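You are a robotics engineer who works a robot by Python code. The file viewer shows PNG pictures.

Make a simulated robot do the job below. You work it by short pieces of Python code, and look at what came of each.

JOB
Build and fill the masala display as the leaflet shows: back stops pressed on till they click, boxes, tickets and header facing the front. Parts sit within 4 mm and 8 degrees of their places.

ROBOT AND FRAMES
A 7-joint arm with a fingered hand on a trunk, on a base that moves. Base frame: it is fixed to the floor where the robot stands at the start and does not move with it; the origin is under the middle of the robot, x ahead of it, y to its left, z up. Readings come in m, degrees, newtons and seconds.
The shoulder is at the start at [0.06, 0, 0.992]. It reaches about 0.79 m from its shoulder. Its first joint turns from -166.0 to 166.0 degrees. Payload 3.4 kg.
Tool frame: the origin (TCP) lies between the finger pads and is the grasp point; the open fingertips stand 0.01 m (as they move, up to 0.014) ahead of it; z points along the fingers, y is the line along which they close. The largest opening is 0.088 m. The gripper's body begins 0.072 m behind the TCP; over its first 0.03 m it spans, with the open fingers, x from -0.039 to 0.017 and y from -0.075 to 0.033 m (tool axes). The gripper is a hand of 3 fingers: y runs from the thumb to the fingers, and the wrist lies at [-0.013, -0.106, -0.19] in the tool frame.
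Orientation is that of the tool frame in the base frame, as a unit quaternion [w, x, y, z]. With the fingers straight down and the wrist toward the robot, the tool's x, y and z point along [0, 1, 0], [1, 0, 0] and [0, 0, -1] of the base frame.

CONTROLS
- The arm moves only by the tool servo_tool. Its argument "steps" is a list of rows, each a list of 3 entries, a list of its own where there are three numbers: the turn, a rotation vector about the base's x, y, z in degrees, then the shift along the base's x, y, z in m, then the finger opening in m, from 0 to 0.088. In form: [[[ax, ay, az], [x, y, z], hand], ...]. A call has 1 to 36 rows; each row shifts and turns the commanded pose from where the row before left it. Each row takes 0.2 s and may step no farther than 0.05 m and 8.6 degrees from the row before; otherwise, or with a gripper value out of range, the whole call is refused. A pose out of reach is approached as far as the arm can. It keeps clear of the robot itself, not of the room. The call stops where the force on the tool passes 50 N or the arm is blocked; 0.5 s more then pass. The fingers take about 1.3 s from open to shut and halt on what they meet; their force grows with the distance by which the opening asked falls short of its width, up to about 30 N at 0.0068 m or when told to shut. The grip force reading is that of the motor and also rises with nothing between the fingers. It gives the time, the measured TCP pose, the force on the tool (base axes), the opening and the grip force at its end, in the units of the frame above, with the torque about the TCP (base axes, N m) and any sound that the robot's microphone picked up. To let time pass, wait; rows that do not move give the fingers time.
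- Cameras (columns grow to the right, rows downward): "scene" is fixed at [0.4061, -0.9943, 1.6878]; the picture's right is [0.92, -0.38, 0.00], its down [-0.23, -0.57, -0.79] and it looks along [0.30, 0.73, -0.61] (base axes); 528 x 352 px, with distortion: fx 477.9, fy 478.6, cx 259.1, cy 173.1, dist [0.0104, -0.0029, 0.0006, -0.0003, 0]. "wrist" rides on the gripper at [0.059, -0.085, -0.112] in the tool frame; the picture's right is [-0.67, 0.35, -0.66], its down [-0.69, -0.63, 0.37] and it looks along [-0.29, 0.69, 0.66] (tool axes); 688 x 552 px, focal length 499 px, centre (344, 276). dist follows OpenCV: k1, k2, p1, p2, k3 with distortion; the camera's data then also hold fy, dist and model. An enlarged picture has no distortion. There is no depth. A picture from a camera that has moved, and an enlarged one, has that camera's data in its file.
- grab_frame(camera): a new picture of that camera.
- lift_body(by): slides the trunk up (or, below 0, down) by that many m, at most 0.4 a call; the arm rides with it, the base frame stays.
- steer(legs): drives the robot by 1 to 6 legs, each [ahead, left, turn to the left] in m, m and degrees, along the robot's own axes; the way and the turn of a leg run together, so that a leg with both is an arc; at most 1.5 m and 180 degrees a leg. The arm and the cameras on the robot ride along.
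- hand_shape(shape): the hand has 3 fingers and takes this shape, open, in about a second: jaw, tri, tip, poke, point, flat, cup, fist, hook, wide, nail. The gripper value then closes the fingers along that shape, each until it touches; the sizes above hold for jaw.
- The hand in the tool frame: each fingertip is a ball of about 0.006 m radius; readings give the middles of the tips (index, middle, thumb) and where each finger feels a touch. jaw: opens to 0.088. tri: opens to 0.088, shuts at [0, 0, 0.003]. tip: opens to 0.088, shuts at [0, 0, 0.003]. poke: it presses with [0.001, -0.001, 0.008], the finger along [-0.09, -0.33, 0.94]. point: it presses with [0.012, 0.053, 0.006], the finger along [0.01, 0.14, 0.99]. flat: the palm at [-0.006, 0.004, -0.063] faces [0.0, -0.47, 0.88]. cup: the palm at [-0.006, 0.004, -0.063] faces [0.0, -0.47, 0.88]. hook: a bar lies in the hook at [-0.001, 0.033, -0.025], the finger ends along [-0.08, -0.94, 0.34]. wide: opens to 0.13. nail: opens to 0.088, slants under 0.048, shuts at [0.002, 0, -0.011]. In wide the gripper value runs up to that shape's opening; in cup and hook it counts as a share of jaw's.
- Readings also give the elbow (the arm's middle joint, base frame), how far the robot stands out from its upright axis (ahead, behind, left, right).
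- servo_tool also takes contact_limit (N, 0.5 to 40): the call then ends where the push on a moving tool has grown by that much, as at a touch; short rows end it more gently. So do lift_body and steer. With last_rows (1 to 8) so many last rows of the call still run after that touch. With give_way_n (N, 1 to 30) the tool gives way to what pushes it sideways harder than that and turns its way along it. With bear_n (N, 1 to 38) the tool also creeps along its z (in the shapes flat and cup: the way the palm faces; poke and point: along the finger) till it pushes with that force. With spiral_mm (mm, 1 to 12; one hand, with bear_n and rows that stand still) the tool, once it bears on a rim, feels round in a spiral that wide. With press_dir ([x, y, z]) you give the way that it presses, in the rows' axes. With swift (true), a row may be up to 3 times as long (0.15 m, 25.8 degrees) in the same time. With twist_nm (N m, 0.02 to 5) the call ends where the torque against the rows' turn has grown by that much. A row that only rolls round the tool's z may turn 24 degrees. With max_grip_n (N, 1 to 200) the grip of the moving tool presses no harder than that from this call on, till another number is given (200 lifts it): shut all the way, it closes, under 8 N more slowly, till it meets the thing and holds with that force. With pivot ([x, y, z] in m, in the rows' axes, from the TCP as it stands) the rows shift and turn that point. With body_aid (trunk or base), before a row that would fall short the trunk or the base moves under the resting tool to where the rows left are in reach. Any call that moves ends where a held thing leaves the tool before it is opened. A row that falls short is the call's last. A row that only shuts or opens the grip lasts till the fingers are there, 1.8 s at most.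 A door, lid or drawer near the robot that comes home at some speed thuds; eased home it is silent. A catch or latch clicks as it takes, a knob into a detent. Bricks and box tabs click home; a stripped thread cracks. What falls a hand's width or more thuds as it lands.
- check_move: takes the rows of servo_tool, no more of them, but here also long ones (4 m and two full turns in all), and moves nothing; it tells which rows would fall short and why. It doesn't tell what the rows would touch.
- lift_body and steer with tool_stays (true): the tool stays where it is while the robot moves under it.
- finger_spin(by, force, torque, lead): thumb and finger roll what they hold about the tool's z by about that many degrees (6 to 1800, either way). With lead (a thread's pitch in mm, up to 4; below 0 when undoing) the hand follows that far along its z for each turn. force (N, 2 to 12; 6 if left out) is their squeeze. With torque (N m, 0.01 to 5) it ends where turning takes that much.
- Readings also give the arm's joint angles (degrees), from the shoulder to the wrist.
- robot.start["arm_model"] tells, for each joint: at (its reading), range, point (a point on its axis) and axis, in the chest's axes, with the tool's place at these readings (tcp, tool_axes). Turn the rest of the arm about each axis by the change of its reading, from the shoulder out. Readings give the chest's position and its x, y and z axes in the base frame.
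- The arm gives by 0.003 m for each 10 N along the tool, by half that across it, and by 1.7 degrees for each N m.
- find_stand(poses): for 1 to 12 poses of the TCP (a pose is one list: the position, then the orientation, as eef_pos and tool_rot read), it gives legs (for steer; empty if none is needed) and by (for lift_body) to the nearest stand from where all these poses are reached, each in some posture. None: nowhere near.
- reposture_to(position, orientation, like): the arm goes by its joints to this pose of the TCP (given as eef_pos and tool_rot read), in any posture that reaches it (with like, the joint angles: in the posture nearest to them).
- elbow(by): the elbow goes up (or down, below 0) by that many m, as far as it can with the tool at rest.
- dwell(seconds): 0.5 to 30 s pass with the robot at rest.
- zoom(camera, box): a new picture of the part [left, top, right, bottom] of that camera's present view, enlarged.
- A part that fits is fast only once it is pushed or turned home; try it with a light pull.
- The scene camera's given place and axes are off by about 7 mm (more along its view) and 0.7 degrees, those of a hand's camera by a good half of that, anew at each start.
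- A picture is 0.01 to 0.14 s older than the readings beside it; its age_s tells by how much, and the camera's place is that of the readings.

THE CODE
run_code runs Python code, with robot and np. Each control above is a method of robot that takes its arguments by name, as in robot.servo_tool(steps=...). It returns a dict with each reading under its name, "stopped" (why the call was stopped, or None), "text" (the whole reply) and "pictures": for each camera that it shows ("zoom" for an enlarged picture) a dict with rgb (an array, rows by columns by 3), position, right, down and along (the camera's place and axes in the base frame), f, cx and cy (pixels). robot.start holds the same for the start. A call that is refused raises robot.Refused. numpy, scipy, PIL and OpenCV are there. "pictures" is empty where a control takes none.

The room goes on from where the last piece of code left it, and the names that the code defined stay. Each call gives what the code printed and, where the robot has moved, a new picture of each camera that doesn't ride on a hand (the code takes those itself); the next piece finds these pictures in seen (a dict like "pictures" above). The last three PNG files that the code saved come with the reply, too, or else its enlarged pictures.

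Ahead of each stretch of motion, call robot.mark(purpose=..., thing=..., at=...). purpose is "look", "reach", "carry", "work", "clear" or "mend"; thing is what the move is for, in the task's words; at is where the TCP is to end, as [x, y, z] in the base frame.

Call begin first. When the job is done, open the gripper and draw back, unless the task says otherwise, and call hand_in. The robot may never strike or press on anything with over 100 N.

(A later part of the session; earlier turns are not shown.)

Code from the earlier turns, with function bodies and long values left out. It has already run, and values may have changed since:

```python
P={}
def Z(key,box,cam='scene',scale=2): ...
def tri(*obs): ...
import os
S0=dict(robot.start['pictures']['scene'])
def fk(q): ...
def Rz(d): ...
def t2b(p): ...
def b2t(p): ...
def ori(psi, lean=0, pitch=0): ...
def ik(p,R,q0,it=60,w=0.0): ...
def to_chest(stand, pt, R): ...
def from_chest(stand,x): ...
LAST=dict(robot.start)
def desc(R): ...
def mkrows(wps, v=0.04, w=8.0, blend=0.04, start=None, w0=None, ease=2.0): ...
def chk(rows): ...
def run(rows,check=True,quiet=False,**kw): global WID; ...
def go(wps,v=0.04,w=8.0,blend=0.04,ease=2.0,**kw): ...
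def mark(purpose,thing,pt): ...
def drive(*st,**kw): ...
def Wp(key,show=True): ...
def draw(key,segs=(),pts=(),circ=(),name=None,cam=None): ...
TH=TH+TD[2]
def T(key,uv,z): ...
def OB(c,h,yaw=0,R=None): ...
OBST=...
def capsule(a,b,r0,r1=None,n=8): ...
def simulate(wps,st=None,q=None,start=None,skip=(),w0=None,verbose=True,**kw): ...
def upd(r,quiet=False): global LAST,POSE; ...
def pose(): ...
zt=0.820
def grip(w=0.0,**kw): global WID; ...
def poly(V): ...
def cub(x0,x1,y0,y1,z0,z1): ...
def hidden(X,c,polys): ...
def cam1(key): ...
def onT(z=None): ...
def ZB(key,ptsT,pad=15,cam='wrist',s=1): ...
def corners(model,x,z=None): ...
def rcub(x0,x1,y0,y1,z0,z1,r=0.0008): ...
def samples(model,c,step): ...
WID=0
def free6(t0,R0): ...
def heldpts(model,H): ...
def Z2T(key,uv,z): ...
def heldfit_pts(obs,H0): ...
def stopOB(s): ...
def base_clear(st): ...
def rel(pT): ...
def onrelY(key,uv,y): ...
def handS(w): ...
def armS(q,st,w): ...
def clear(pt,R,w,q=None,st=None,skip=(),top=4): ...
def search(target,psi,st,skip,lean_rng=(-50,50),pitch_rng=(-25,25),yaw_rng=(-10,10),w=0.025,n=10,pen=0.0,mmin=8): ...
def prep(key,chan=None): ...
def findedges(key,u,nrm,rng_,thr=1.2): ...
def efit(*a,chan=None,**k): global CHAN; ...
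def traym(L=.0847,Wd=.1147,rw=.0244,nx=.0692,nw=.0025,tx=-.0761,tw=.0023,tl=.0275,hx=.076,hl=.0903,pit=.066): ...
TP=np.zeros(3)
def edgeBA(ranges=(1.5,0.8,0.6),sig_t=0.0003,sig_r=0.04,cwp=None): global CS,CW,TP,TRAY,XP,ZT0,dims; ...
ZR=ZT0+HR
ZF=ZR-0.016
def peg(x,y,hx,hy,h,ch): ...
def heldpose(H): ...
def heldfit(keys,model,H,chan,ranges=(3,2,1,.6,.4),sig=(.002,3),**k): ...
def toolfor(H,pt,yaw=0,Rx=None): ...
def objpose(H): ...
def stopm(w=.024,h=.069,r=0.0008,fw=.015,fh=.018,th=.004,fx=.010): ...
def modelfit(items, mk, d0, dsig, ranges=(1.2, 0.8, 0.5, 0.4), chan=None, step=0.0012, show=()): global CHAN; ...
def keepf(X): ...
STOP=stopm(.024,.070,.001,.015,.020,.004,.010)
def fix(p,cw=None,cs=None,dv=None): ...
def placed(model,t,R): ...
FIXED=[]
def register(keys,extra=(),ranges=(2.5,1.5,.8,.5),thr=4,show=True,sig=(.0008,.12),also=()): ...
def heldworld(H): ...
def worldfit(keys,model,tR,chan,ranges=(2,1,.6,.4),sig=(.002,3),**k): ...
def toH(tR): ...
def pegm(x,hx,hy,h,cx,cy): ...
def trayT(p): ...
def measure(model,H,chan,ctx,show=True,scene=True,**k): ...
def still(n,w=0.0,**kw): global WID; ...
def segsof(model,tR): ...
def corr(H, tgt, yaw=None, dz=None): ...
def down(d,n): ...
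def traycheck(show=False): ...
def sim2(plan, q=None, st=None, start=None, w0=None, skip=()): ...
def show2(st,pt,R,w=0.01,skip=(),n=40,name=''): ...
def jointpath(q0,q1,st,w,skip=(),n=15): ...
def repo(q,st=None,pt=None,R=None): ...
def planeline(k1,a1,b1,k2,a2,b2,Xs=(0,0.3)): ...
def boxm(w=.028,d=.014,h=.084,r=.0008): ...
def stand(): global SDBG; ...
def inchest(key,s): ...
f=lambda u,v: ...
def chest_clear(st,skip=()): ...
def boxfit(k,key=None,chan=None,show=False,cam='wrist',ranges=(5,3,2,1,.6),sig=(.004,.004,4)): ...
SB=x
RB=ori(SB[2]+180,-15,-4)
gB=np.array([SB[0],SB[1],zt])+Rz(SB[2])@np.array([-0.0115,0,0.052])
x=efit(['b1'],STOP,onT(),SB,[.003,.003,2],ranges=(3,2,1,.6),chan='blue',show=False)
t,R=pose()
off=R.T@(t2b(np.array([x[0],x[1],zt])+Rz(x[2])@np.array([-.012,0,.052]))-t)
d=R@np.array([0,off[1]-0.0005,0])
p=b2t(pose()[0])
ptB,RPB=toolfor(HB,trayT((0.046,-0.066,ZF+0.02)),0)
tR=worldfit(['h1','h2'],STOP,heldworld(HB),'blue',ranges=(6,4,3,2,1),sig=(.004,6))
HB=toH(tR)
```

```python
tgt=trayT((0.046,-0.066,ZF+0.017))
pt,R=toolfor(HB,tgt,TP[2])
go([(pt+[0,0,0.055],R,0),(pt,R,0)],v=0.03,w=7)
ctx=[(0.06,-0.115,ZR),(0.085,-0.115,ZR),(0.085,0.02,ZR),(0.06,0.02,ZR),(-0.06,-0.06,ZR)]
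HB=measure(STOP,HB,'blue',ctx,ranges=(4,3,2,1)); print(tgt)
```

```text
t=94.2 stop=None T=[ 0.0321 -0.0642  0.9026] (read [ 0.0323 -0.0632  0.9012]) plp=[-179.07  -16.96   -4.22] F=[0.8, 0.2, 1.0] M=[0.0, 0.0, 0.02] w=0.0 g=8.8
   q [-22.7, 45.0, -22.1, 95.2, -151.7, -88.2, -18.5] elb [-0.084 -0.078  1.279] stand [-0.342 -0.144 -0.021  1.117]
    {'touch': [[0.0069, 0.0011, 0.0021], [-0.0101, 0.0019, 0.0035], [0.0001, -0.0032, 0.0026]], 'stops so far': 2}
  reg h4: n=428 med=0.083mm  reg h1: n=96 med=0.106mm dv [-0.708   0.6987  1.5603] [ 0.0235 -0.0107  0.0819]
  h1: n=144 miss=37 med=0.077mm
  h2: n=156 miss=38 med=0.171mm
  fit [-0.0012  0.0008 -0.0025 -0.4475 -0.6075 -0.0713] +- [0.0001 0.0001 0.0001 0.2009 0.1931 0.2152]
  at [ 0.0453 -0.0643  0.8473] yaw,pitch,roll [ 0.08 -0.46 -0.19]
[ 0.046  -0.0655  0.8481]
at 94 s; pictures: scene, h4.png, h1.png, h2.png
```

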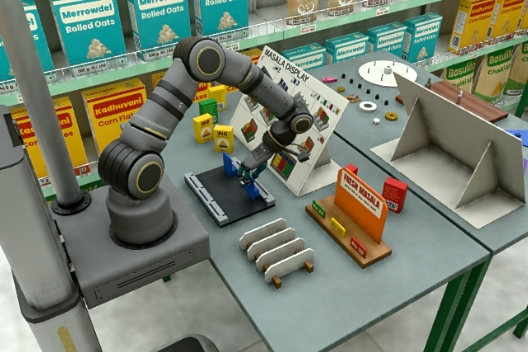

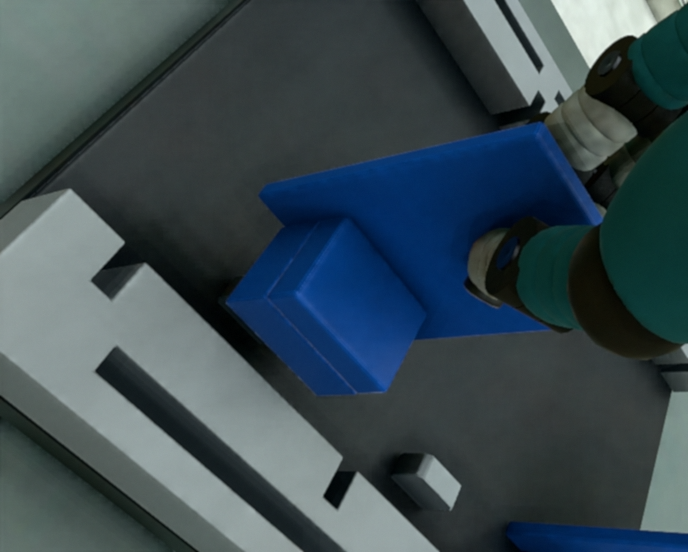

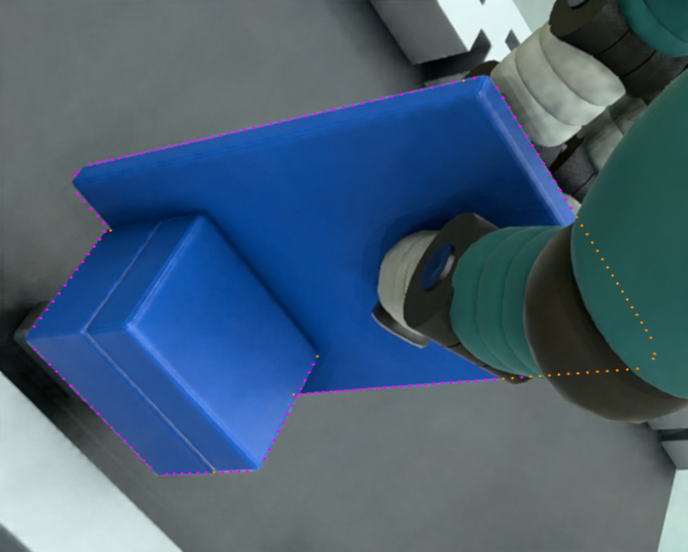

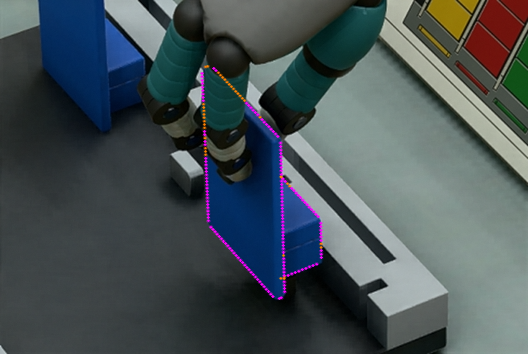

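```python
ZB('sA',corners(STOP,(0.046,0.0665,0),ZF),cam='scene',pad=6)
xA=efit(['sA'],STOP,onT(ZF),[0.046,0.0665,0],[.002,.002,2],ranges=(2,1,.6),chan='blue',show=False); os.remove('sA.png')
tgt=trayT((0.0458,-0.066,ZF+0.0145))
c_=corr(HB,tgt,dz=-0.001); print(np.round(c_[0],2),np.round(c_[1],4))
mark('work','back stop',b2t(pose()[0])-[0,0,0.016])
run([c_,[[0,0,0],[0,0,0],0]]+down(0.018,9),contact_limit=4)
HB=measure(STOP,HB,'blue',ctx,ranges=(3,2,1.5,1),show=False); print(tgt,ZF)
```

```text
sA: n=182 miss=13 med=0.076mm
  fit [0.046  0.0667 0.3576] +- [0.0001 0.0002 0.1259]
[ 0.11  0.48 -0.05] [ 0.0012 -0.0013 -0.0009]
t=97.1 stop=stopped in row 11: the force on the tool changed by as much as was asked; the commanded pose now lies on the row's line, as far along as the tool got T=[ 0.0319 -0.0652  0.8854] (read [ 0.0322 -0.0649  0.8879]) plp=[-179.06  -17.06   -4.68] F=[1.7, 0.9, 0.8] M=[-0.01, -0.03, -0.01] w=0.0 g=8.9
   q [-21.9, 47.6, -21.7, 94.4, -151.1, -87.0, -19.4] elb [-0.078 -0.081  1.268] stand [-0.342 -0.143 -0.018  1.117]
    {'touch': [[0.006, -0.0005, 0.0035], [-0.0094, 0.0008, 0.0031], [0.0007, -0.0034, 0.0032]], 'heard': 'snap', 'stops so far': 2, 'stopped in row 11': "the force on the tool changed by as much as was asked; the commanded pose now lies on the row's line, as far along as the tool got"}
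  reg h4: n=380 med=0.072mm  reg h1: n=84 med=0.082mm dv [0.1865 0.2808 0.3081] [-0.0718 -0.066   0.0069]
  h1: n=116 miss=65 med=0.100mm
  h2: n=150 miss=44 med=0.151mm
  fit [ 0.0017 -0.0005  0.0014 -0.1987 -0.3447 -0.0471] +- [0.0001 0.0001 0.0001 0.2024 0.1586 0.1903]
  at [ 0.0461 -0.0659  0.8314] yaw,pitch,roll [ 0.04 -0.29 -0.35]
[ 0.0458 -0.0655  0.8456] 0.8311040102192272
at 97 s; pictures: scene, h1.png, h4.png, h2.png
```

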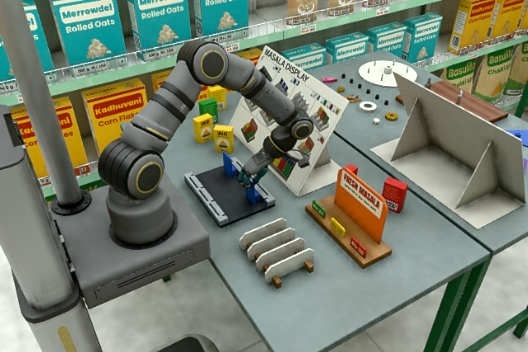

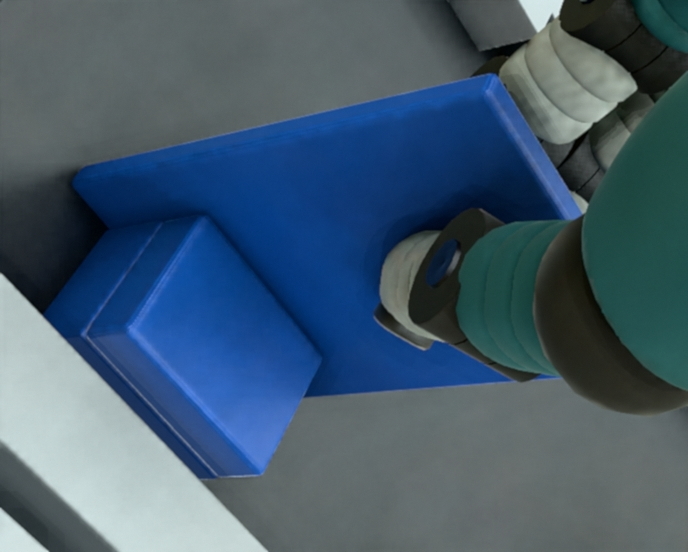

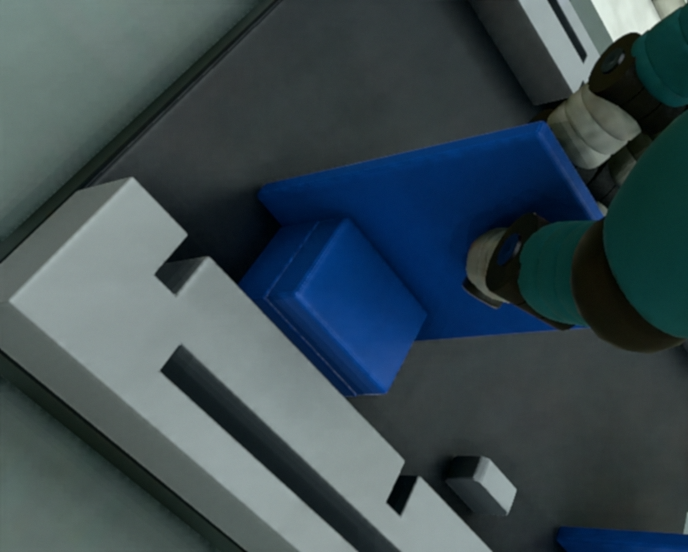

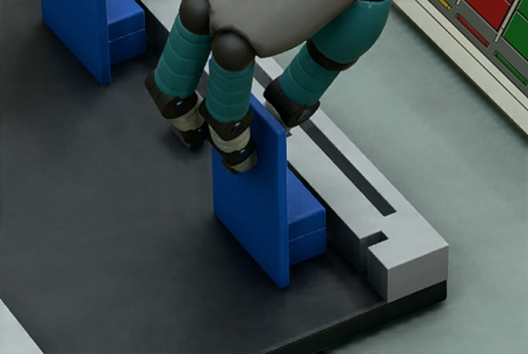

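```python
run(down(-0.004,4),contact_limit=3,check=False)
ZB('h2',corners(STOP,(0.046,-0.0655,0),ZF),cam='scene',pad=6)
efit(['h2'],STOP,onT(ZF),[0.046,-0.0655,0,0],[.002,.002,2,.002],ranges=(2,1,.6),chan='blue',show=False); os.remove('h2.png')
FIXED.append((STOP,t2b(trayT((0.046,-0.066,ZF))),Rz(TH+TP[2])))
OBST['stopR']=OB([0.034,-0.0655,ZF+.035],[.002,.024,.035])
SC=np.array([0.401,0.2215,113.75]); OBST['SC']=stopOB(SC)
gC=np.array([SC[0],SC[1],zt])+Rz(SC[2])@np.array([-0.012,0,0.057])
stC=(-0.172,0.125,0,1.117); print(chest_clear(stC))
for pitch in (10,16,22):
  for lean in (0,-6):
    q,ok=ik(*to_chest(stC,gC,ori(SC[2],lean,pitch)),[-5,63,3,54,12,66,-112]); print(pitch,lean,ok,q.round(),clear(None,None,0.024,q,stC,['SC','table'],3))
RC=ori(SC[2],-3,17)
qC,_=ik(*to_chest(stC,gC,RC),[-5,63,3,54,12,66,-112])
q1,_=ik(*to_chest(stC,gC+[0,0,0.05],RC),qC)
wC=[]
for d in (0,12,24,33):
    q=q1-np.array([0,d,0,0,0,0,0]); x,R,_,_=fk(q); wC.append((from_chest(stC,x),Rz(TH)@R,0.026)); print(q.round(),wC[-1][0],desc(wC[-1][1]),clear(None,None,0.024,q,stC,['SC','table'],2))
qCpre=q
p0=b2t(pose()[0])
q2,c2=simulate([(p0+[0,0,0.10],None,0.026)],skip=['stopR'])
jointpath(q2,qCpre,stand(),0.026)
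x,R,_,_=fk(qCpre); st=stand()
sim2([('base',(-0.25,0.10,0)),('base',stC),('arm',wC[::-1][1:]+[(gC,RC,0.022)],['SC'])],q=qCpre,start=(t2b(from_chest(st,x)),Rz(TH+st[2])@R),w0=0.026);
```

```text
t=98.2 stop=stopped in row 3: the force on the tool changed by as much as was asked; the commanded pose now lies on the row's line, as far along as the tool got T=[ 0.0319 -0.0651  0.8857] (read [ 0.0322 -0.0649  0.8881]) plp=[-179.05  -17.05   -4.69] F=[1.2, 1.8, -0.1] M=[0.02, -0.03, 0.03] w=0.0 g=9.0
   q [-21.9, 47.6, -21.7, 94.4, -151.1, -87.1, -19.4] elb [-0.078 -0.081  1.268] stand [-0.342 -0.143 -0.021  1.117]
    {'touch': [[0.0066, 0.0002, 0.0034], [-0.0092, 0.0015, 0.0034], [0.0005, -0.004, 0.0039]], 'stops so far': 2, 'stopped in row 3': "the force on the tool changed by as much as was asked; the commanded pose now lies on the row's line, as far along as the tool got"}
  h2: n=150 miss=44 med=0.094mm
  fit [ 0.0427 -0.0716 -0.7176  0.0061] +- [0.0014 0.0024 0.217  0.0024]
[(0.023, 'Y1'), (0.024, 'stopL'), (0.036, 'tray')]
10 0 True [   1.   71.    8.   41.   18.   78. -116.] [(0.012, 'fore', 'leaflet'), (0.046, 'elbow', 'leaflet'), (0.067, 'fingers', 'rib1')]
10 -6 True [   3.   64.   10.   55.   19.   68. -122.] [(0.018, 'fore', 'leaflet'), (0.062, 'cam', 'leaflet'), (0.065, 'fingers', 'rib1')]
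16 0 True [  -2.   67.    6.   47.   15.   73. -114.] [(0.02, 'fore', 'leaflet'), (0.06, 'elbow', 'leaflet'), (0.061, 'cam', 'leaflet')]
16 -6 True [   0.   61.    8.   59.   17.   63. -119.] [(0.022, 'fore', 'leaflet'), (0.053, 'cam', 'leaflet'), (0.062, 'wrist', 'leaflet')]
22 0 True [  -5.   64.    3.   52.   12.   69. -112.] [(0.024, 'fore', 'leaflet'), (0.053, 'cam', 'leaflet'), (0.065, 'fingers', 'rib1')]
22 -6 True [  -3.   58.    5.   63.   14.   58. -116.] [(0.024, 'fore', 'leaflet'), (0.044, 'cam', 'leaflet'), (0.053, 'wrist', 'leaflet')]
[  -2.   58.    6.   55.   15.   72. -114.] [0.4058 0.2105 0.927 ] [112.83  -3.28  16.95] [(0.033, 'cam', 'leaflet'), (0.059, 'fore', 'leaflet')]
[  -2.   46.    6.   55.   15.   72. -114.] [0.434  0.2113 1.0391] [108.92 -16.14  20.2 ] [(0.071, 'cam', 'leaflet'), (0.075, 'fingers', 'leaflet')]
[  -2.   34.    6.   55.   15.   72. -114.] [0.4383 0.2113 1.1547] [104.09 -29.87  21.17] [(0.118, 'fingers', 'leaflet'), (0.139, 'palm', 'leaflet')]
[  -2.   25.    6.   55.   15.   72. -114.] [0.4256 0.211  1.2405] [ 99.98 -40.34  20.14] [(0.173, 'fingers', 'leaflet'), (0.196, 'thumb', 'leaflet')]
5 rows; q [ -24.   34.  -24.   95. -155.  -99.  -14.] margin 9 elb [-0.12 -0.09  1.31] [(0.038, 'fingers', 'tray'), (0.038, 'thumb', 'tray'), (0.062, 'cam', 'header'), (0.062, 'fingers', 'table'), (0.063, 'thumb', 'table'), (0.075, 'wrist', 'leaflet')]
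joint path [(0.003, 'fingers', 'leaflet'), (0.024, 'thumb', 'leaflet'), (0.055, 'palm', 'leaflet'), (0.056, 'cam', 'leaflet')] 
    [[0.03, -0.07, 0.99], [0.17, 0.02, 1.01], [0.3, 0.04, 1.12], [0.38, -0.01, 1.22], [0.4, -0.1, 1.28], [0.37, -0.15, 1.27], [0.32, -0.13, 1.24], [0.26, -0.06, 1.24]]
drive -> [0.348 0.186 1.241] (0.132, 'fingers', 'leaflet') chest (0.036, 'tray') base 0.072
drive -> [0.426 0.211 1.241] (0.138, 'fingers', 'leaflet') chest (0.023, 'Y1') base 0.09
12 rows; q [  -2.   63.    6.   55.   16.   67. -117.] margin 43 elb [0.14 0.14 1.2 ] [(0.023, 'fore', 'leaflet'), (0.033, 'cam', 'leaflet'), (0.041, 'fingers', 'table'), (0.051, 'thumb', 'table'), (0.065, 'fingers', 'rib1'), (0.068, 'wrist', 'leaflet')]
at 98 s; pictures: scene, 301_zoom.png
```

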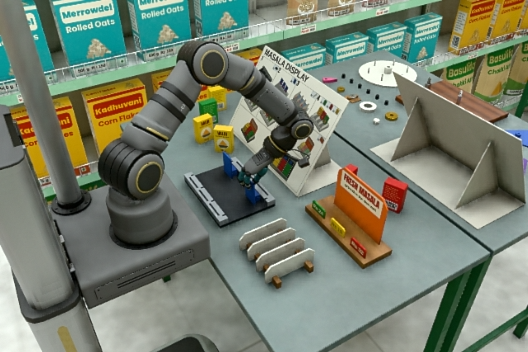

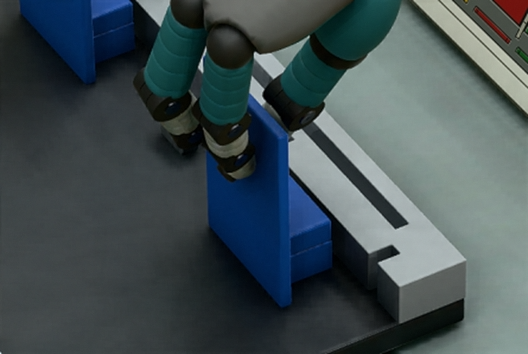

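```python
qCpre=q1-np.array([0,26,0,0,0,0,0])
wps=[(p0+[0,0,0.06],None,0.026),((0.06,-0.03,1.17),ori(150,-30,0),0.026)]
q2,c2=simulate(wps,skip=['stopR'])
jointpath(q2,qCpre,stand(),0.026)
print(chk(mkrows(wps))[1][:200])
```

```text
10 rows; q [ -23.   11.  -29.   91. -135. -104.   15.] margin 11 elb [-0.2  -0.13  1.37] [(0.038, 'fingers', 'tray'), (0.039, 'thumb', 'tray'), (0.062, 'cam', 'header'), (0.063, 'fingers', 'table'), (0.063, 'thumb', 'table'), (0.075, 'wrist', 'leaflet')]
joint path [(0.076, 'fingers', 'leaflet'), (0.09, 'thumb', 'leaflet'), (0.129, 'palm', 'leaflet'), (0.156, 'fingers', 'rib0')] 
    [[0.06, -0.03, 1.17], [0.19, 0.03, 1.23], [0.29, 0.02, 1.31], [0.35, -0.04, 1.37], [0.38, -0.12, 1.36], [0.37, -0.16, 1.29], [0.33, -0.13, 1.21], [0.27, -0.06, 1.17]]
every row is in reach
fingertips at the last pose, as now bent (base frame): [[0.76, -0.025, 1.163], [0.764, -0.012, 1.17], [0.771, -0.025, 1.166]]
at 98 s; pictures: scene
```

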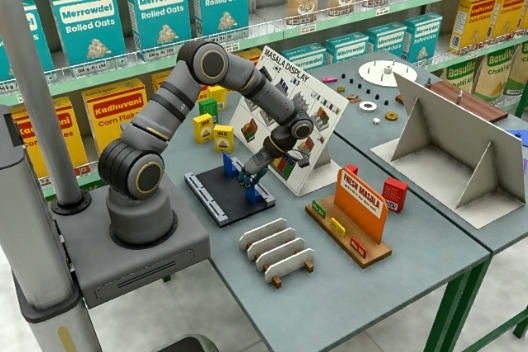

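```python
mark('clear','back stop',wps[-1][0])
run([[[0,0,0],[0,0,0],0.02]]+mkrows(wps,w0=0.02,blend=0.03))
mark('reach','back stop',gC)
repo(qCpre)
```

```text
t=102.6 stop=None T=[ 0.0589 -0.0323  1.1679] (read [ 0.0587 -0.0311  1.1687]) plp=[149.81 -30.    -0.2 ] F=[1.0, -0.3, 0.3] M=[-0.01, -0.02, -0.04] w=0.0266 g=0.0
   q [-22.5, 11.2, -27.9, 91.5, -135.6, -104.1, 15.0] elb [-0.199 -0.129  1.368] stand [-0.343 -0.144 -0.021  1.117]
    {'stops so far': 2}
t=106.3 stop=None T=[ 0.2663 -0.0595  1.1748] (read [ 0.2672 -0.0587  1.1736]) plp=[103.21 -32.23  21.05] F=[0.2, -0.1, 0.5] M=[-0.03, 0.0, -0.03] w=0.0264 g=0.1
   q [-0.7, 31.8, 7.7, 54.7, 14.5, 72.0, -114.2] elb [-0.115 -0.137  1.319] stand [-0.342 -0.144 -0.021  1.117]
    {'stops so far': 2}
at 106 s; pictures: scene
```

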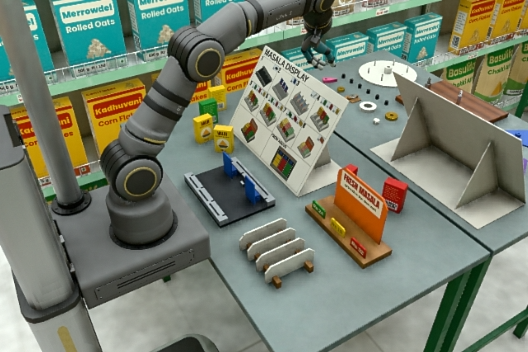

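```python
sim2([('base',(-0.175,0.125,0))])
drive((-0.175,0.125,0)); print(SDBG,chest_clear(stand()))
Wp('w18');
```

```text
drive -> [0.433 0.21  1.175] (0.068, 'fingers', 'leaflet') chest (0.026, 'Y1') base 0.071
t=108.7 stop=None T=[0.4292 0.2078 1.1733] (read [0.4274 0.2091 1.1744]) plp=[103.3  -32.2   21.03] F=[-0.1, -0.8, -0.2] M=[0.0, -0.01, 0.02] w=0.0264 g=0.0
   q [-0.7, 31.8, 7.7, 54.8, 14.4, 71.9, -114.0] elb [0.049 0.128 1.319] stand [-0.179  0.121  0.116  1.116]
    {'stops so far': 2}
[array([-0.1797,  0.1201]), array([-0.1771,  0.1215]), array([-0.1795,  0.122 ])] [(0.03, 'Y1'), (0.031, 'stopL'), (0.034, 'tray')]
at 109 s; pictures: scene, w18.png
```

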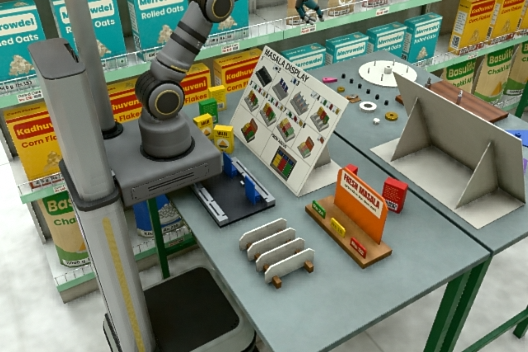

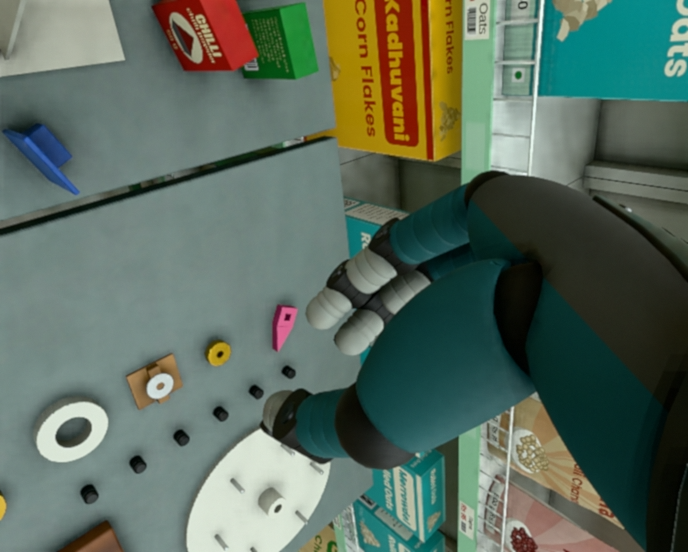

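```python
boxfit('R3'); 
ZB('b1',corners(STOP,SC),pad=12)
SC=efit(['b1'],STOP,onT(),SC,[.004,.004,4],ranges=(4,3,2,1,.6),chan='blue')
Z('t0',[255,35,285,60]); Z('t1',[333,88,363,113])
X,e=tri((fix(P['w7']),455,76),(fix(S0),348,101),(fix(P['w9']),513,141)); print(b2t(X),e)
```

```text
bR3: n=203 miss=118 med=0.101mm
  fit [  0.3338   0.3593 287.8062] +- [0.     0.0001 0.1661]
  b1: n=196 miss=8 med=0.060mm
  fit [  0.4019   0.2216 113.5426] +- [0.0001 0.0001 0.1028]
[ 0.3057 -0.1124  1.0845] [0.0008, 0.0013, 0.0014]
at 109 s; pictures: b1.png, t0.png, t1.png
```

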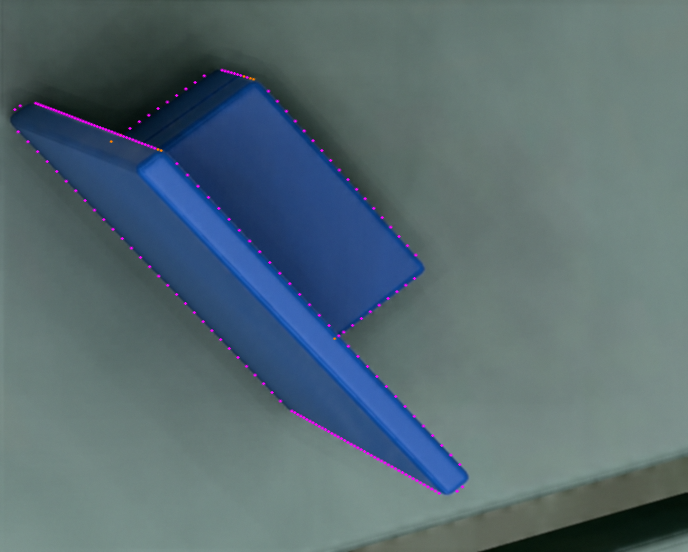

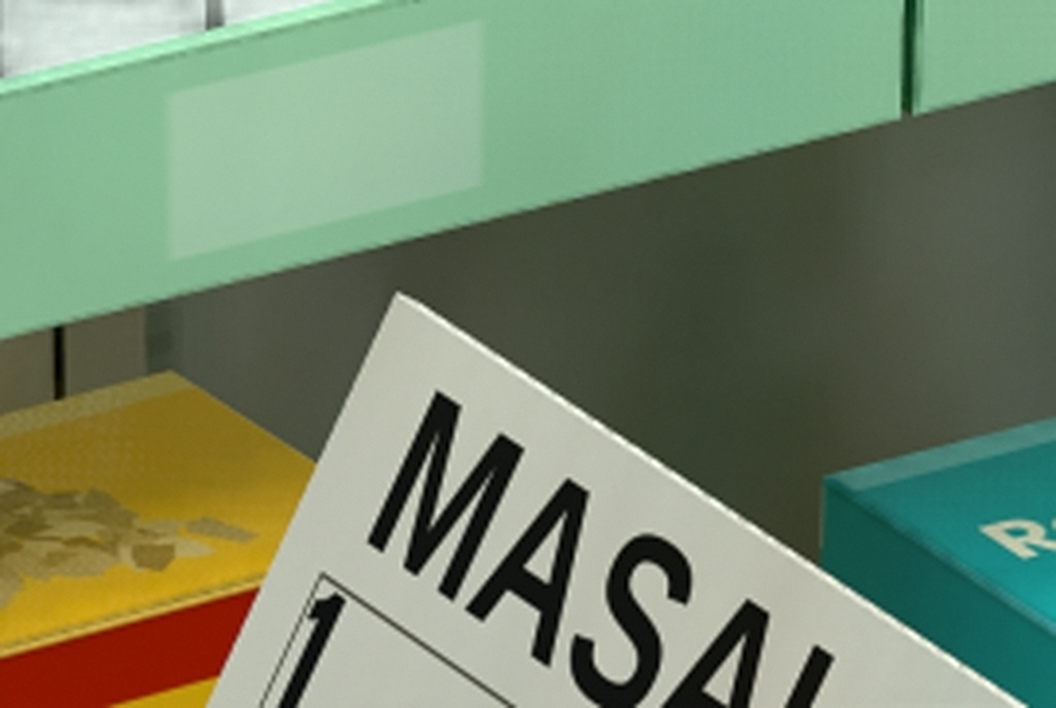

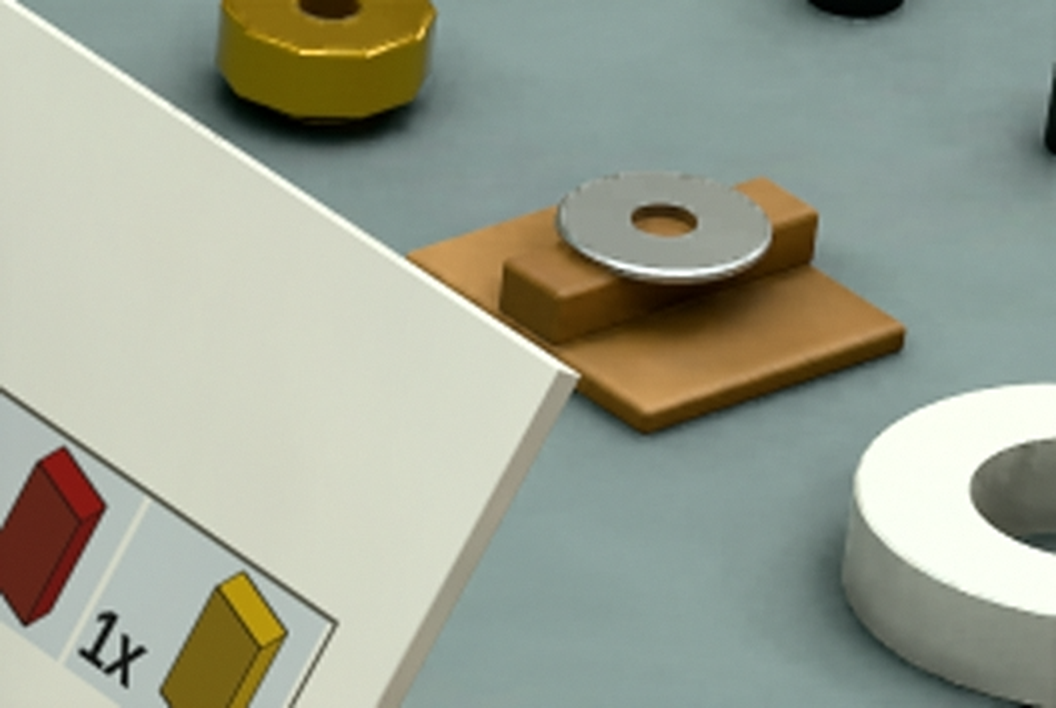

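```python
print(T('t0',(397,293),1.0845),T('t1',(562,372),1.0845))
gC=np.array([SC[0],SC[1],zt])+Rz(SC[2])@np.array([-0.012,0,0.057]); RC=ori(SC[2],-4,18)
wps=[((0.432,0.211,1.04),ori(109,-16,20),0.026),(gC+[0.003,0,0.05],RC,0.026)]
q_,c_=simulate(wps,skip=['SC']); simulate([(gC,RC,0.022)],q=q_,start=c_,skip=['SC'])
go(wps,v=0.03,w=5)
def nowclear(skip=(),n=4): print('clear',clear(None,None,WID,np.array(LAST['joint angles']),stand(),list(skip)+['table'],n))
nowclear(['SC']); simulate([(gC,RC,0.022)],skip=['SC'])
Wp('w19'); Z('t0',[215,0,375,120]);
```

```text
[0.3055 0.3047 1.0845] [ 0.3058 -0.1155  1.0845]
9 rows; q [  -2.   60.    7.   51.   14.   72. -113.] margin 43 elb [0.12 0.13 1.22] [(0.031, 'cam', 'leaflet'), (0.056, 'fore', 'leaflet'), (0.067, 'wrist', 'leaflet'), (0.072, 'fingers', 'leaflet'), (0.075, 'palm', 'leaflet'), (0.085, 'fingers', 'rib1')]
4 rows; q [  -2.   64.    7.   53.   14.   66. -115.] margin 44 elb [0.13 0.13 1.2 ] [(0.02, 'fore', 'leaflet'), (0.035, 'cam', 'leaflet'), (0.041, 'fingers', 'table'), (0.051, 'thumb', 'table'), (0.066, 'fingers', 'rib1'), (0.067, 'wrist', 'leaflet')]
t=111.8 stop=None T=[0.407  0.2119 0.9272] (read [0.4074 0.2125 0.9268]) plp=[112.12  -4.52  17.97] F=[-0.7, -0.1, -0.4] M=[0.05, 0.01, -0.02] w=0.0264 g=0.0
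   q [-1.5, 59.1, 8.0, 52.5, 13.0, 71.2, -112.7] elb [0.12  0.129 1.224] stand [-0.179  0.121  0.119  1.116]
    {'stops so far': 2}
clear [(0.031, 'cam', 'leaflet'), (0.056, 'fore', 'leaflet'), (0.067, 'wrist', 'leaflet'), (0.082, 'fingers', 'rib1')]
4 rows; q [  -1.   64.    8.   53.   13.   66. -115.] margin 45 elb [0.13 0.13 1.2 ] [(0.02, 'fore', 'leaflet'), (0.032, 'cam', 'leaflet'), (0.041, 'fingers', 'table'), (0.051, 'thumb', 'table'), (0.066, 'fingers', 'rib1'), (0.066, 'wrist', 'leaflet')]
at 112 s; pictures: scene, w19.png, t0.png
```

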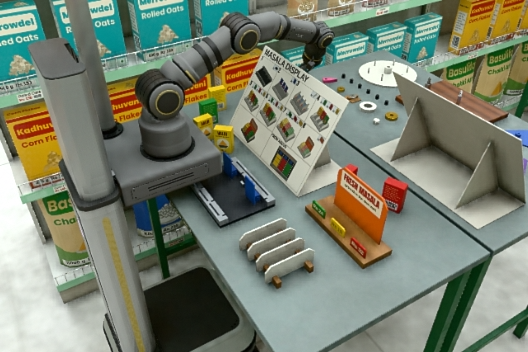

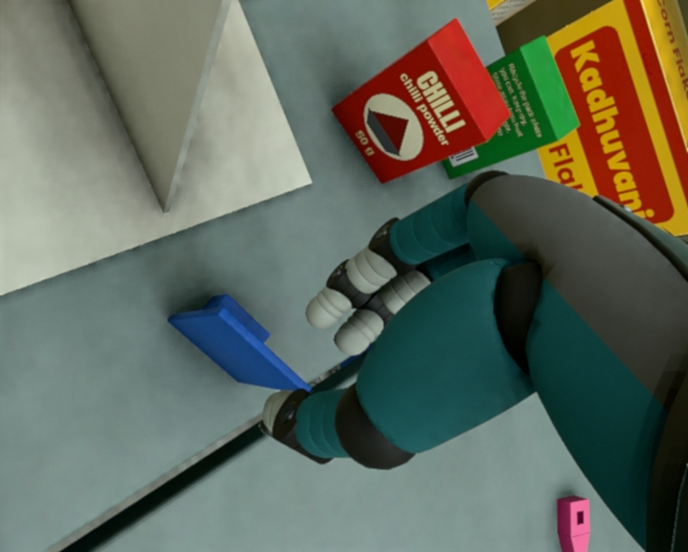

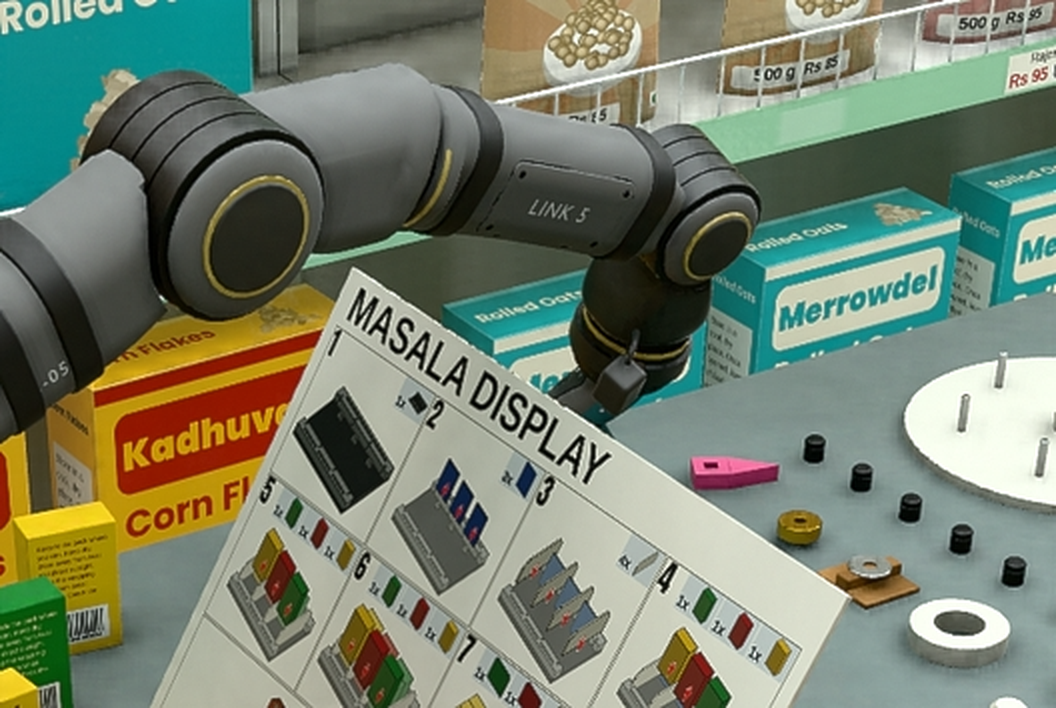

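```python
parts,_,_=armS(np.array(LAST['joint angles']),stand(),WID)
draw('t0',circ=[(t2b(a[:3]),a[3]) for k in ('fore','elbow','wrist','cam') for a in parts[k][::(3 if k=='fore' else 2)]],segs=[(t2b([0.306,-0.11,1.0845]),t2b([0.306,0.305,1.0845]))])
ZB('b1',corners(STOP,SC),pad=12)
SC=efit(['b1'],STOP,onT(),SC,[.003,.003,3],ranges=(3,2,1,.6),chan='blue'); boxfit('R3');
```

```text
b1: n=175 miss=19 med=0.038mm
  fit [  0.4      0.2226 113.474 ] +- [0.0001 0.0001 0.1098]
  bR3: n=277 miss=44 med=0.127mm
  fit [  0.3319   0.3617 284.9036] +- [0.     0.0001 0.175 ]
at 112 s; pictures: t0.png, b1.png
```

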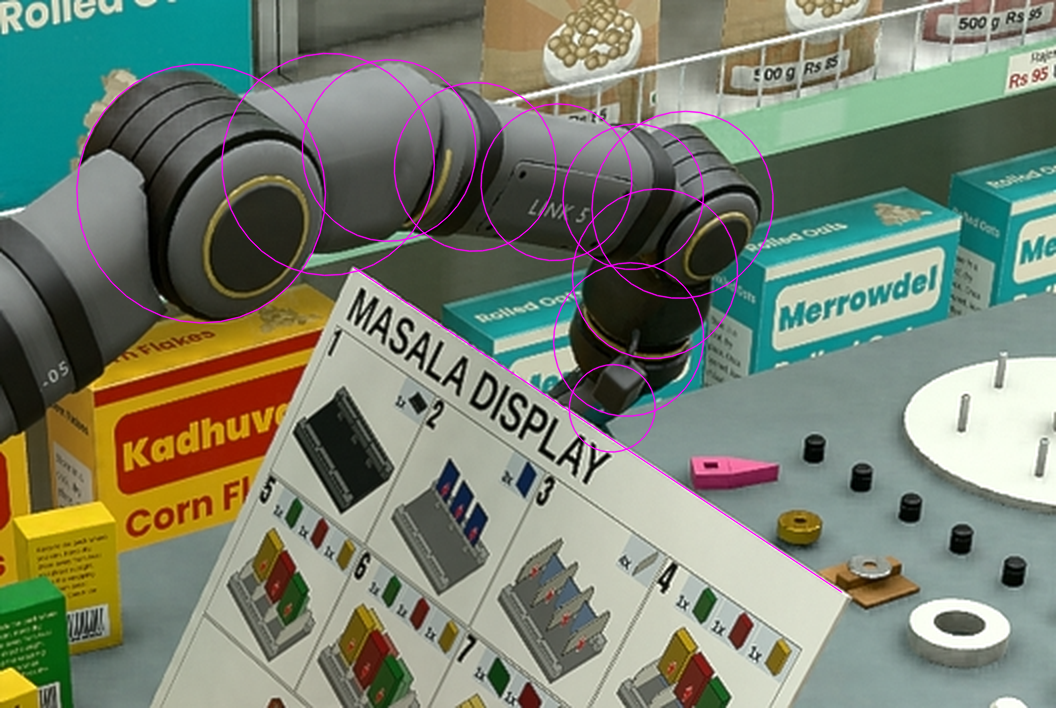

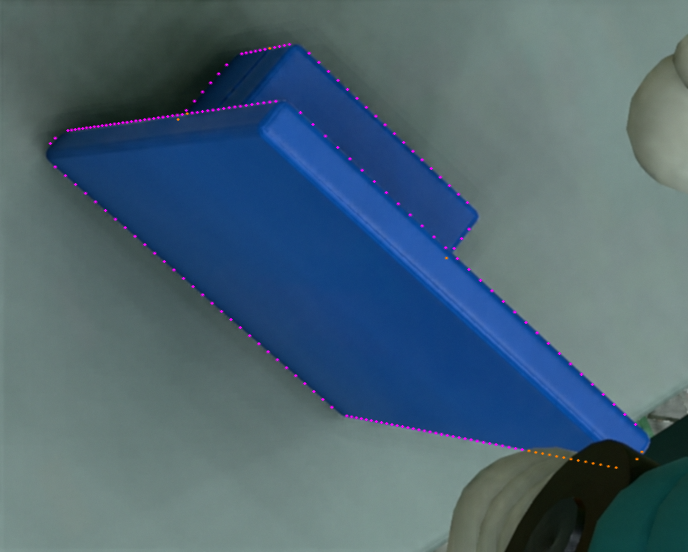

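```python
gC=np.array([SC[0],SC[1],zt])+Rz(SC[2])@np.array([-0.0112,0,0.056]); RC=ori(SC[2],-4,18)
go([(gC,RC,0.02)],v=0.015)
nowclear(['SC'])
ZB('b1',corners(STOP,SC),pad=15)
x=efit(['b1'],STOP,onT(),SC,[.003,.003,2],ranges=(3,2,1,.6),chan='blue',show=False)
t,R=pose(); n_=Rz(TH+x[2])@np.array([1,0,0.]); off=n_@(t2b(np.array([x[0],x[1],zt])+Rz(x[2])@np.array([-.012,0,.056]))-(t+R@np.array([0,-0.0005,0.0025]))); print('off',off)
run([[[0,0,0],(n_*off).tolist(),0.016],[[0,0,0],[0,0,0],0.012],[[0,0,0],[0,0,0],0.0]],max_grip_n=9,check=False); print(LAST['fingertips'])
HC=toH(onT()(x,0))
ZB('h1',heldpts(STOP,HC),pad=30)
tR=worldfit(['h1'],STOP,heldworld(HC),'blue',ranges=(6,5,4,3,2,1),sig=(.004,6))
```

```text
t=113.4 stop=None T=[0.4067 0.2111 0.8763] (read [0.4063 0.2119 0.8763]) plp=[112.12  -4.46  18.09] F=[0.1, 0.5, 0.5] M=[-0.01, 0.02, 0.02] w=0.0208 g=0.1
   q [-1.3, 64.1, 8.4, 53.1, 12.8, 65.9, -114.4] elb [0.13  0.134 1.203] stand [-0.178  0.121  0.119  1.116]
    {'stops so far': 2}
clear [(0.02, 'fore', 'leaflet'), (0.053, 'cam', 'leaflet'), (0.065, 'fingers', 'rib1'), (0.066, 'wrist', 'leaflet')]
  b1: n=126 miss=65 med=0.038mm
  fit [  0.4005   0.2221 113.5031] +- [0.0001 0.0001 0.1769]
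off 0.0017555966017184337
t=115.7 stop=None T=[0.4041 0.2138 0.8773] (read [0.404  0.2134 0.877 ]) plp=[112.1   -4.45  17.83] F=[0.3, 0.7, 0.8] M=[0.06, 0.01, -0.01] w=0.0001 g=9.6
   q [-1.4, 63.6, 8.5, 53.9, 12.9, 65.5, -114.3] elb [0.13  0.132 1.204] stand [-0.179  0.121  0.119  1.116]
    {'mean force': [-0.06, 0.21, 0.84], 'touch': [[0.0049, 0.0018, 0.0045], [-0.0095, 0.0016, 0.004], [0.0005, -0.0031, 0.0006]], 'stops so far': 2}
[[0.0045, 0.0047, 0.0042], [-0.0101, 0.0048, 0.0023], [0.0, -0.0062, 0.0029]]
  h1: n=142 miss=49 med=0.047mm
  fit [-0.0001 -0.0014  0.0027 -0.9332 -1.0832  1.3746] +- [0.0002 0.0005 0.0014 0.2855 0.2008 0.2867]
  at [0.4002 0.2207 0.8227] yaw,pitch,roll [114.87   1.37  -0.4 ]
at 116 s; pictures: scene, b1.png, h1.png
```

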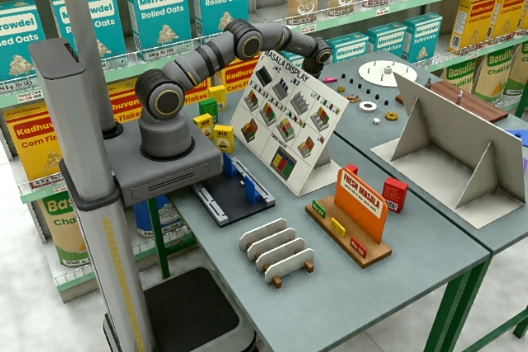

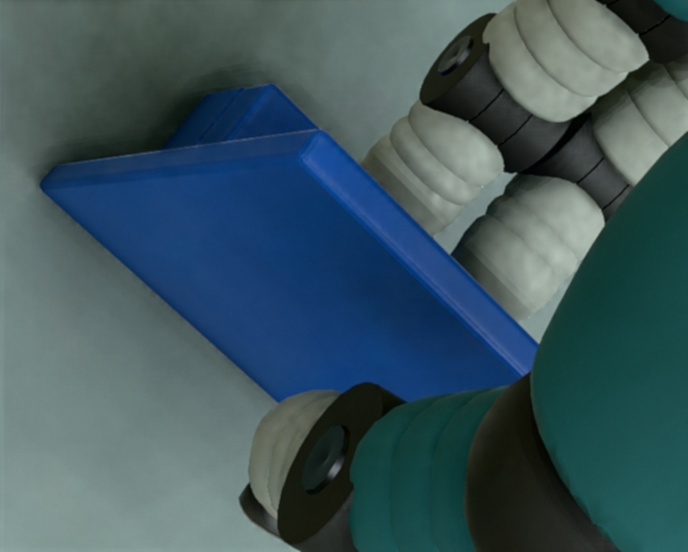

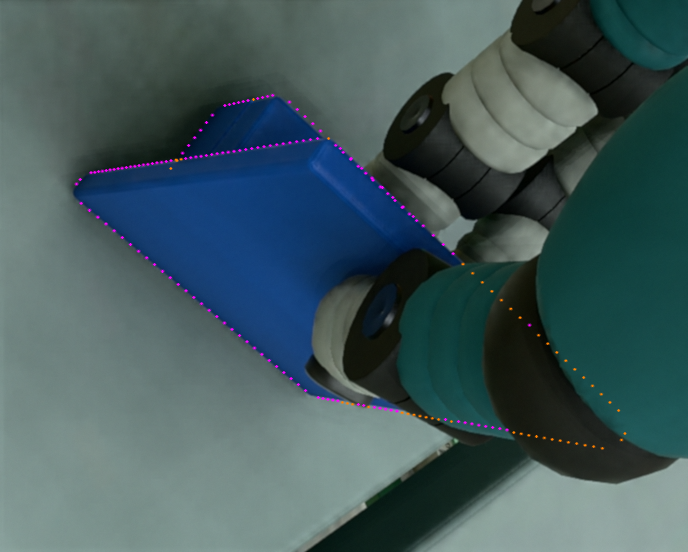

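```python
OBST.pop('SC'); p=b2t(pose()[0])
mark('carry','back stop',(0.034,0.0,0.887))
wps=[(p+[0.002,0,0.05],None,0),((0.432,0.211,1.04),ori(109,-16,20),0),((0.425,0.205,1.185),ori(102,-31,16),0)]
simulate(wps)
go(wps,v=0.03,w=5)
Wp('w20')
```

```text
10 rows; q [   6.   27.   12.   62.   22.   65. -109.] margin 45 elb [0.03 0.11 1.33] [(0.027, 'fore', 'leaflet'), (0.028, 'cam', 'leaflet'), (0.054, 'fingers', 'table'), (0.058, 'thumb', 'table'), (0.064, 'wrist', 'leaflet'), (0.069, 'fingers', 'rib1')]
t=119.5 stop=None T=[0.4285 0.2044 1.1837] (read [0.4284 0.205  1.1835]) plp=[ 93.92 -32.69  11.63] F=[-0.6, -0.5, -0.9] M=[-0.01, 0.0, 0.02] w=0.0002 g=8.6
   q [4.6, 28.0, 10.1, 61.2, 22.6, 65.7, -109.4] elb [0.033 0.111 1.33 ] stand [-0.179  0.121  0.119  1.116]
    {'touch': [[0.0043, 0.0014, 0.0041], [-0.0091, 0.0015, 0.0029], [0.0011, -0.0018, 0.0021]], 'stops so far': 2}
at 119 s; pictures: scene, w20.png
```

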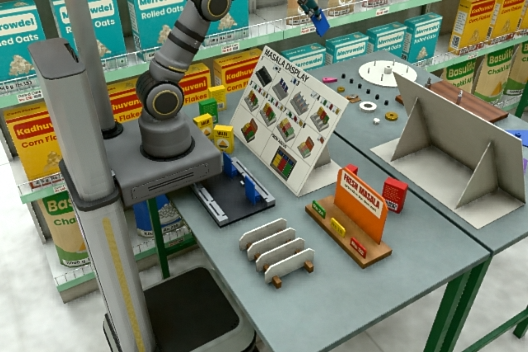

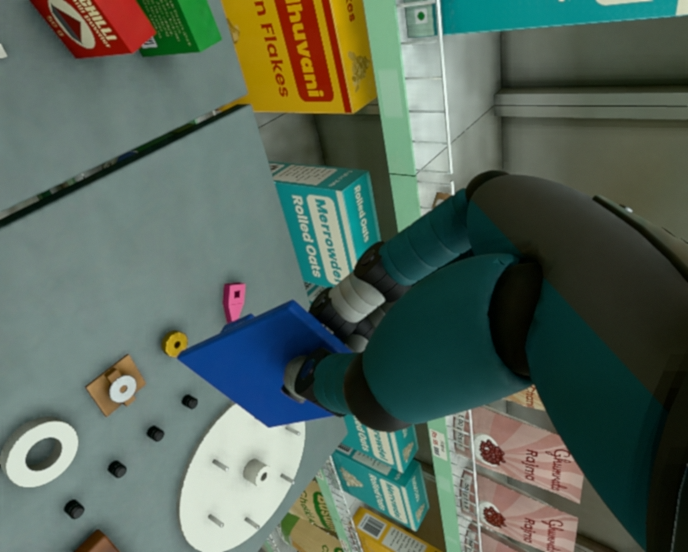

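```python
HC=heldfit_pts([('w20',(177,356),(-.014,.024,0)),('w20',(269,428),(-.014,-.024,0)),('w20',(295,299),(-.010,.024,.07))],HC)
print('lowest',min(a[2] for a in heldpts(STOP,HC)))
sim2([('base',(-0.52,0.0,0))])
drive((-0.52,0.0,0))
ZB('h1',heldpts(STOP,HC),pad=25); ZB('h2',heldpts(STOP,HC),pad=8,cam='scene')
tR=worldfit(['h1','h2'],STOP,heldworld(HC),'blue',ranges=(6,4,3,2,1),sig=(.004,6)); HC=toH(tR)
print(desc(toolfor(HC,(0,0,0))[1]))
```

```text
[-0.0004 -0.0119  0.0048 14.6737 -1.3199 -2.6379] [-0. -0.  0.  0.  0.  0.]
lowest 1.1245630741018453
drive -> [0.088 0.082 1.184] (0.081, 'fingers', 'leaflet') chest (0.03, 'Y1') base 0.094
t=122.0 stop=None T=[0.0891 0.0868 1.1836] (read [0.0905 0.0862 1.1829]) plp=[ 93.92 -32.86  11.65] F=[-0.9, 0.3, 0.2] M=[0.01, -0.02, -0.02] w=0.0002 g=8.6
   q [4.6, 28.0, 10.1, 61.2, 22.6, 65.7, -109.4] elb [-0.303 -0.003  1.33 ] stand [-0.517  0.001  0.353  1.117]
    {'touch': [[0.0047, 0.0004, 0.0039], [-0.0087, 0.0019, 0.0026], [0.0011, -0.0022, 0.0015]], 'stops so far': 2}
  h1: n=129 miss=42 med=0.250mm
  h2: n=148 miss=18 med=0.156mm
  fit [ 0.0012 -0.0002 -0.0011 -1.8197 -0.4567  0.0432] +- [0.0002 0.0002 0.0002 0.2294 0.2015 0.2567]
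  at [0.117  0.0902 1.1309] yaw,pitch,roll [ 98.29  14.44 -27.88]
[-4.04 -3.21  1.43]
at 122 s; pictures: scene, h1.png, h2.png
```

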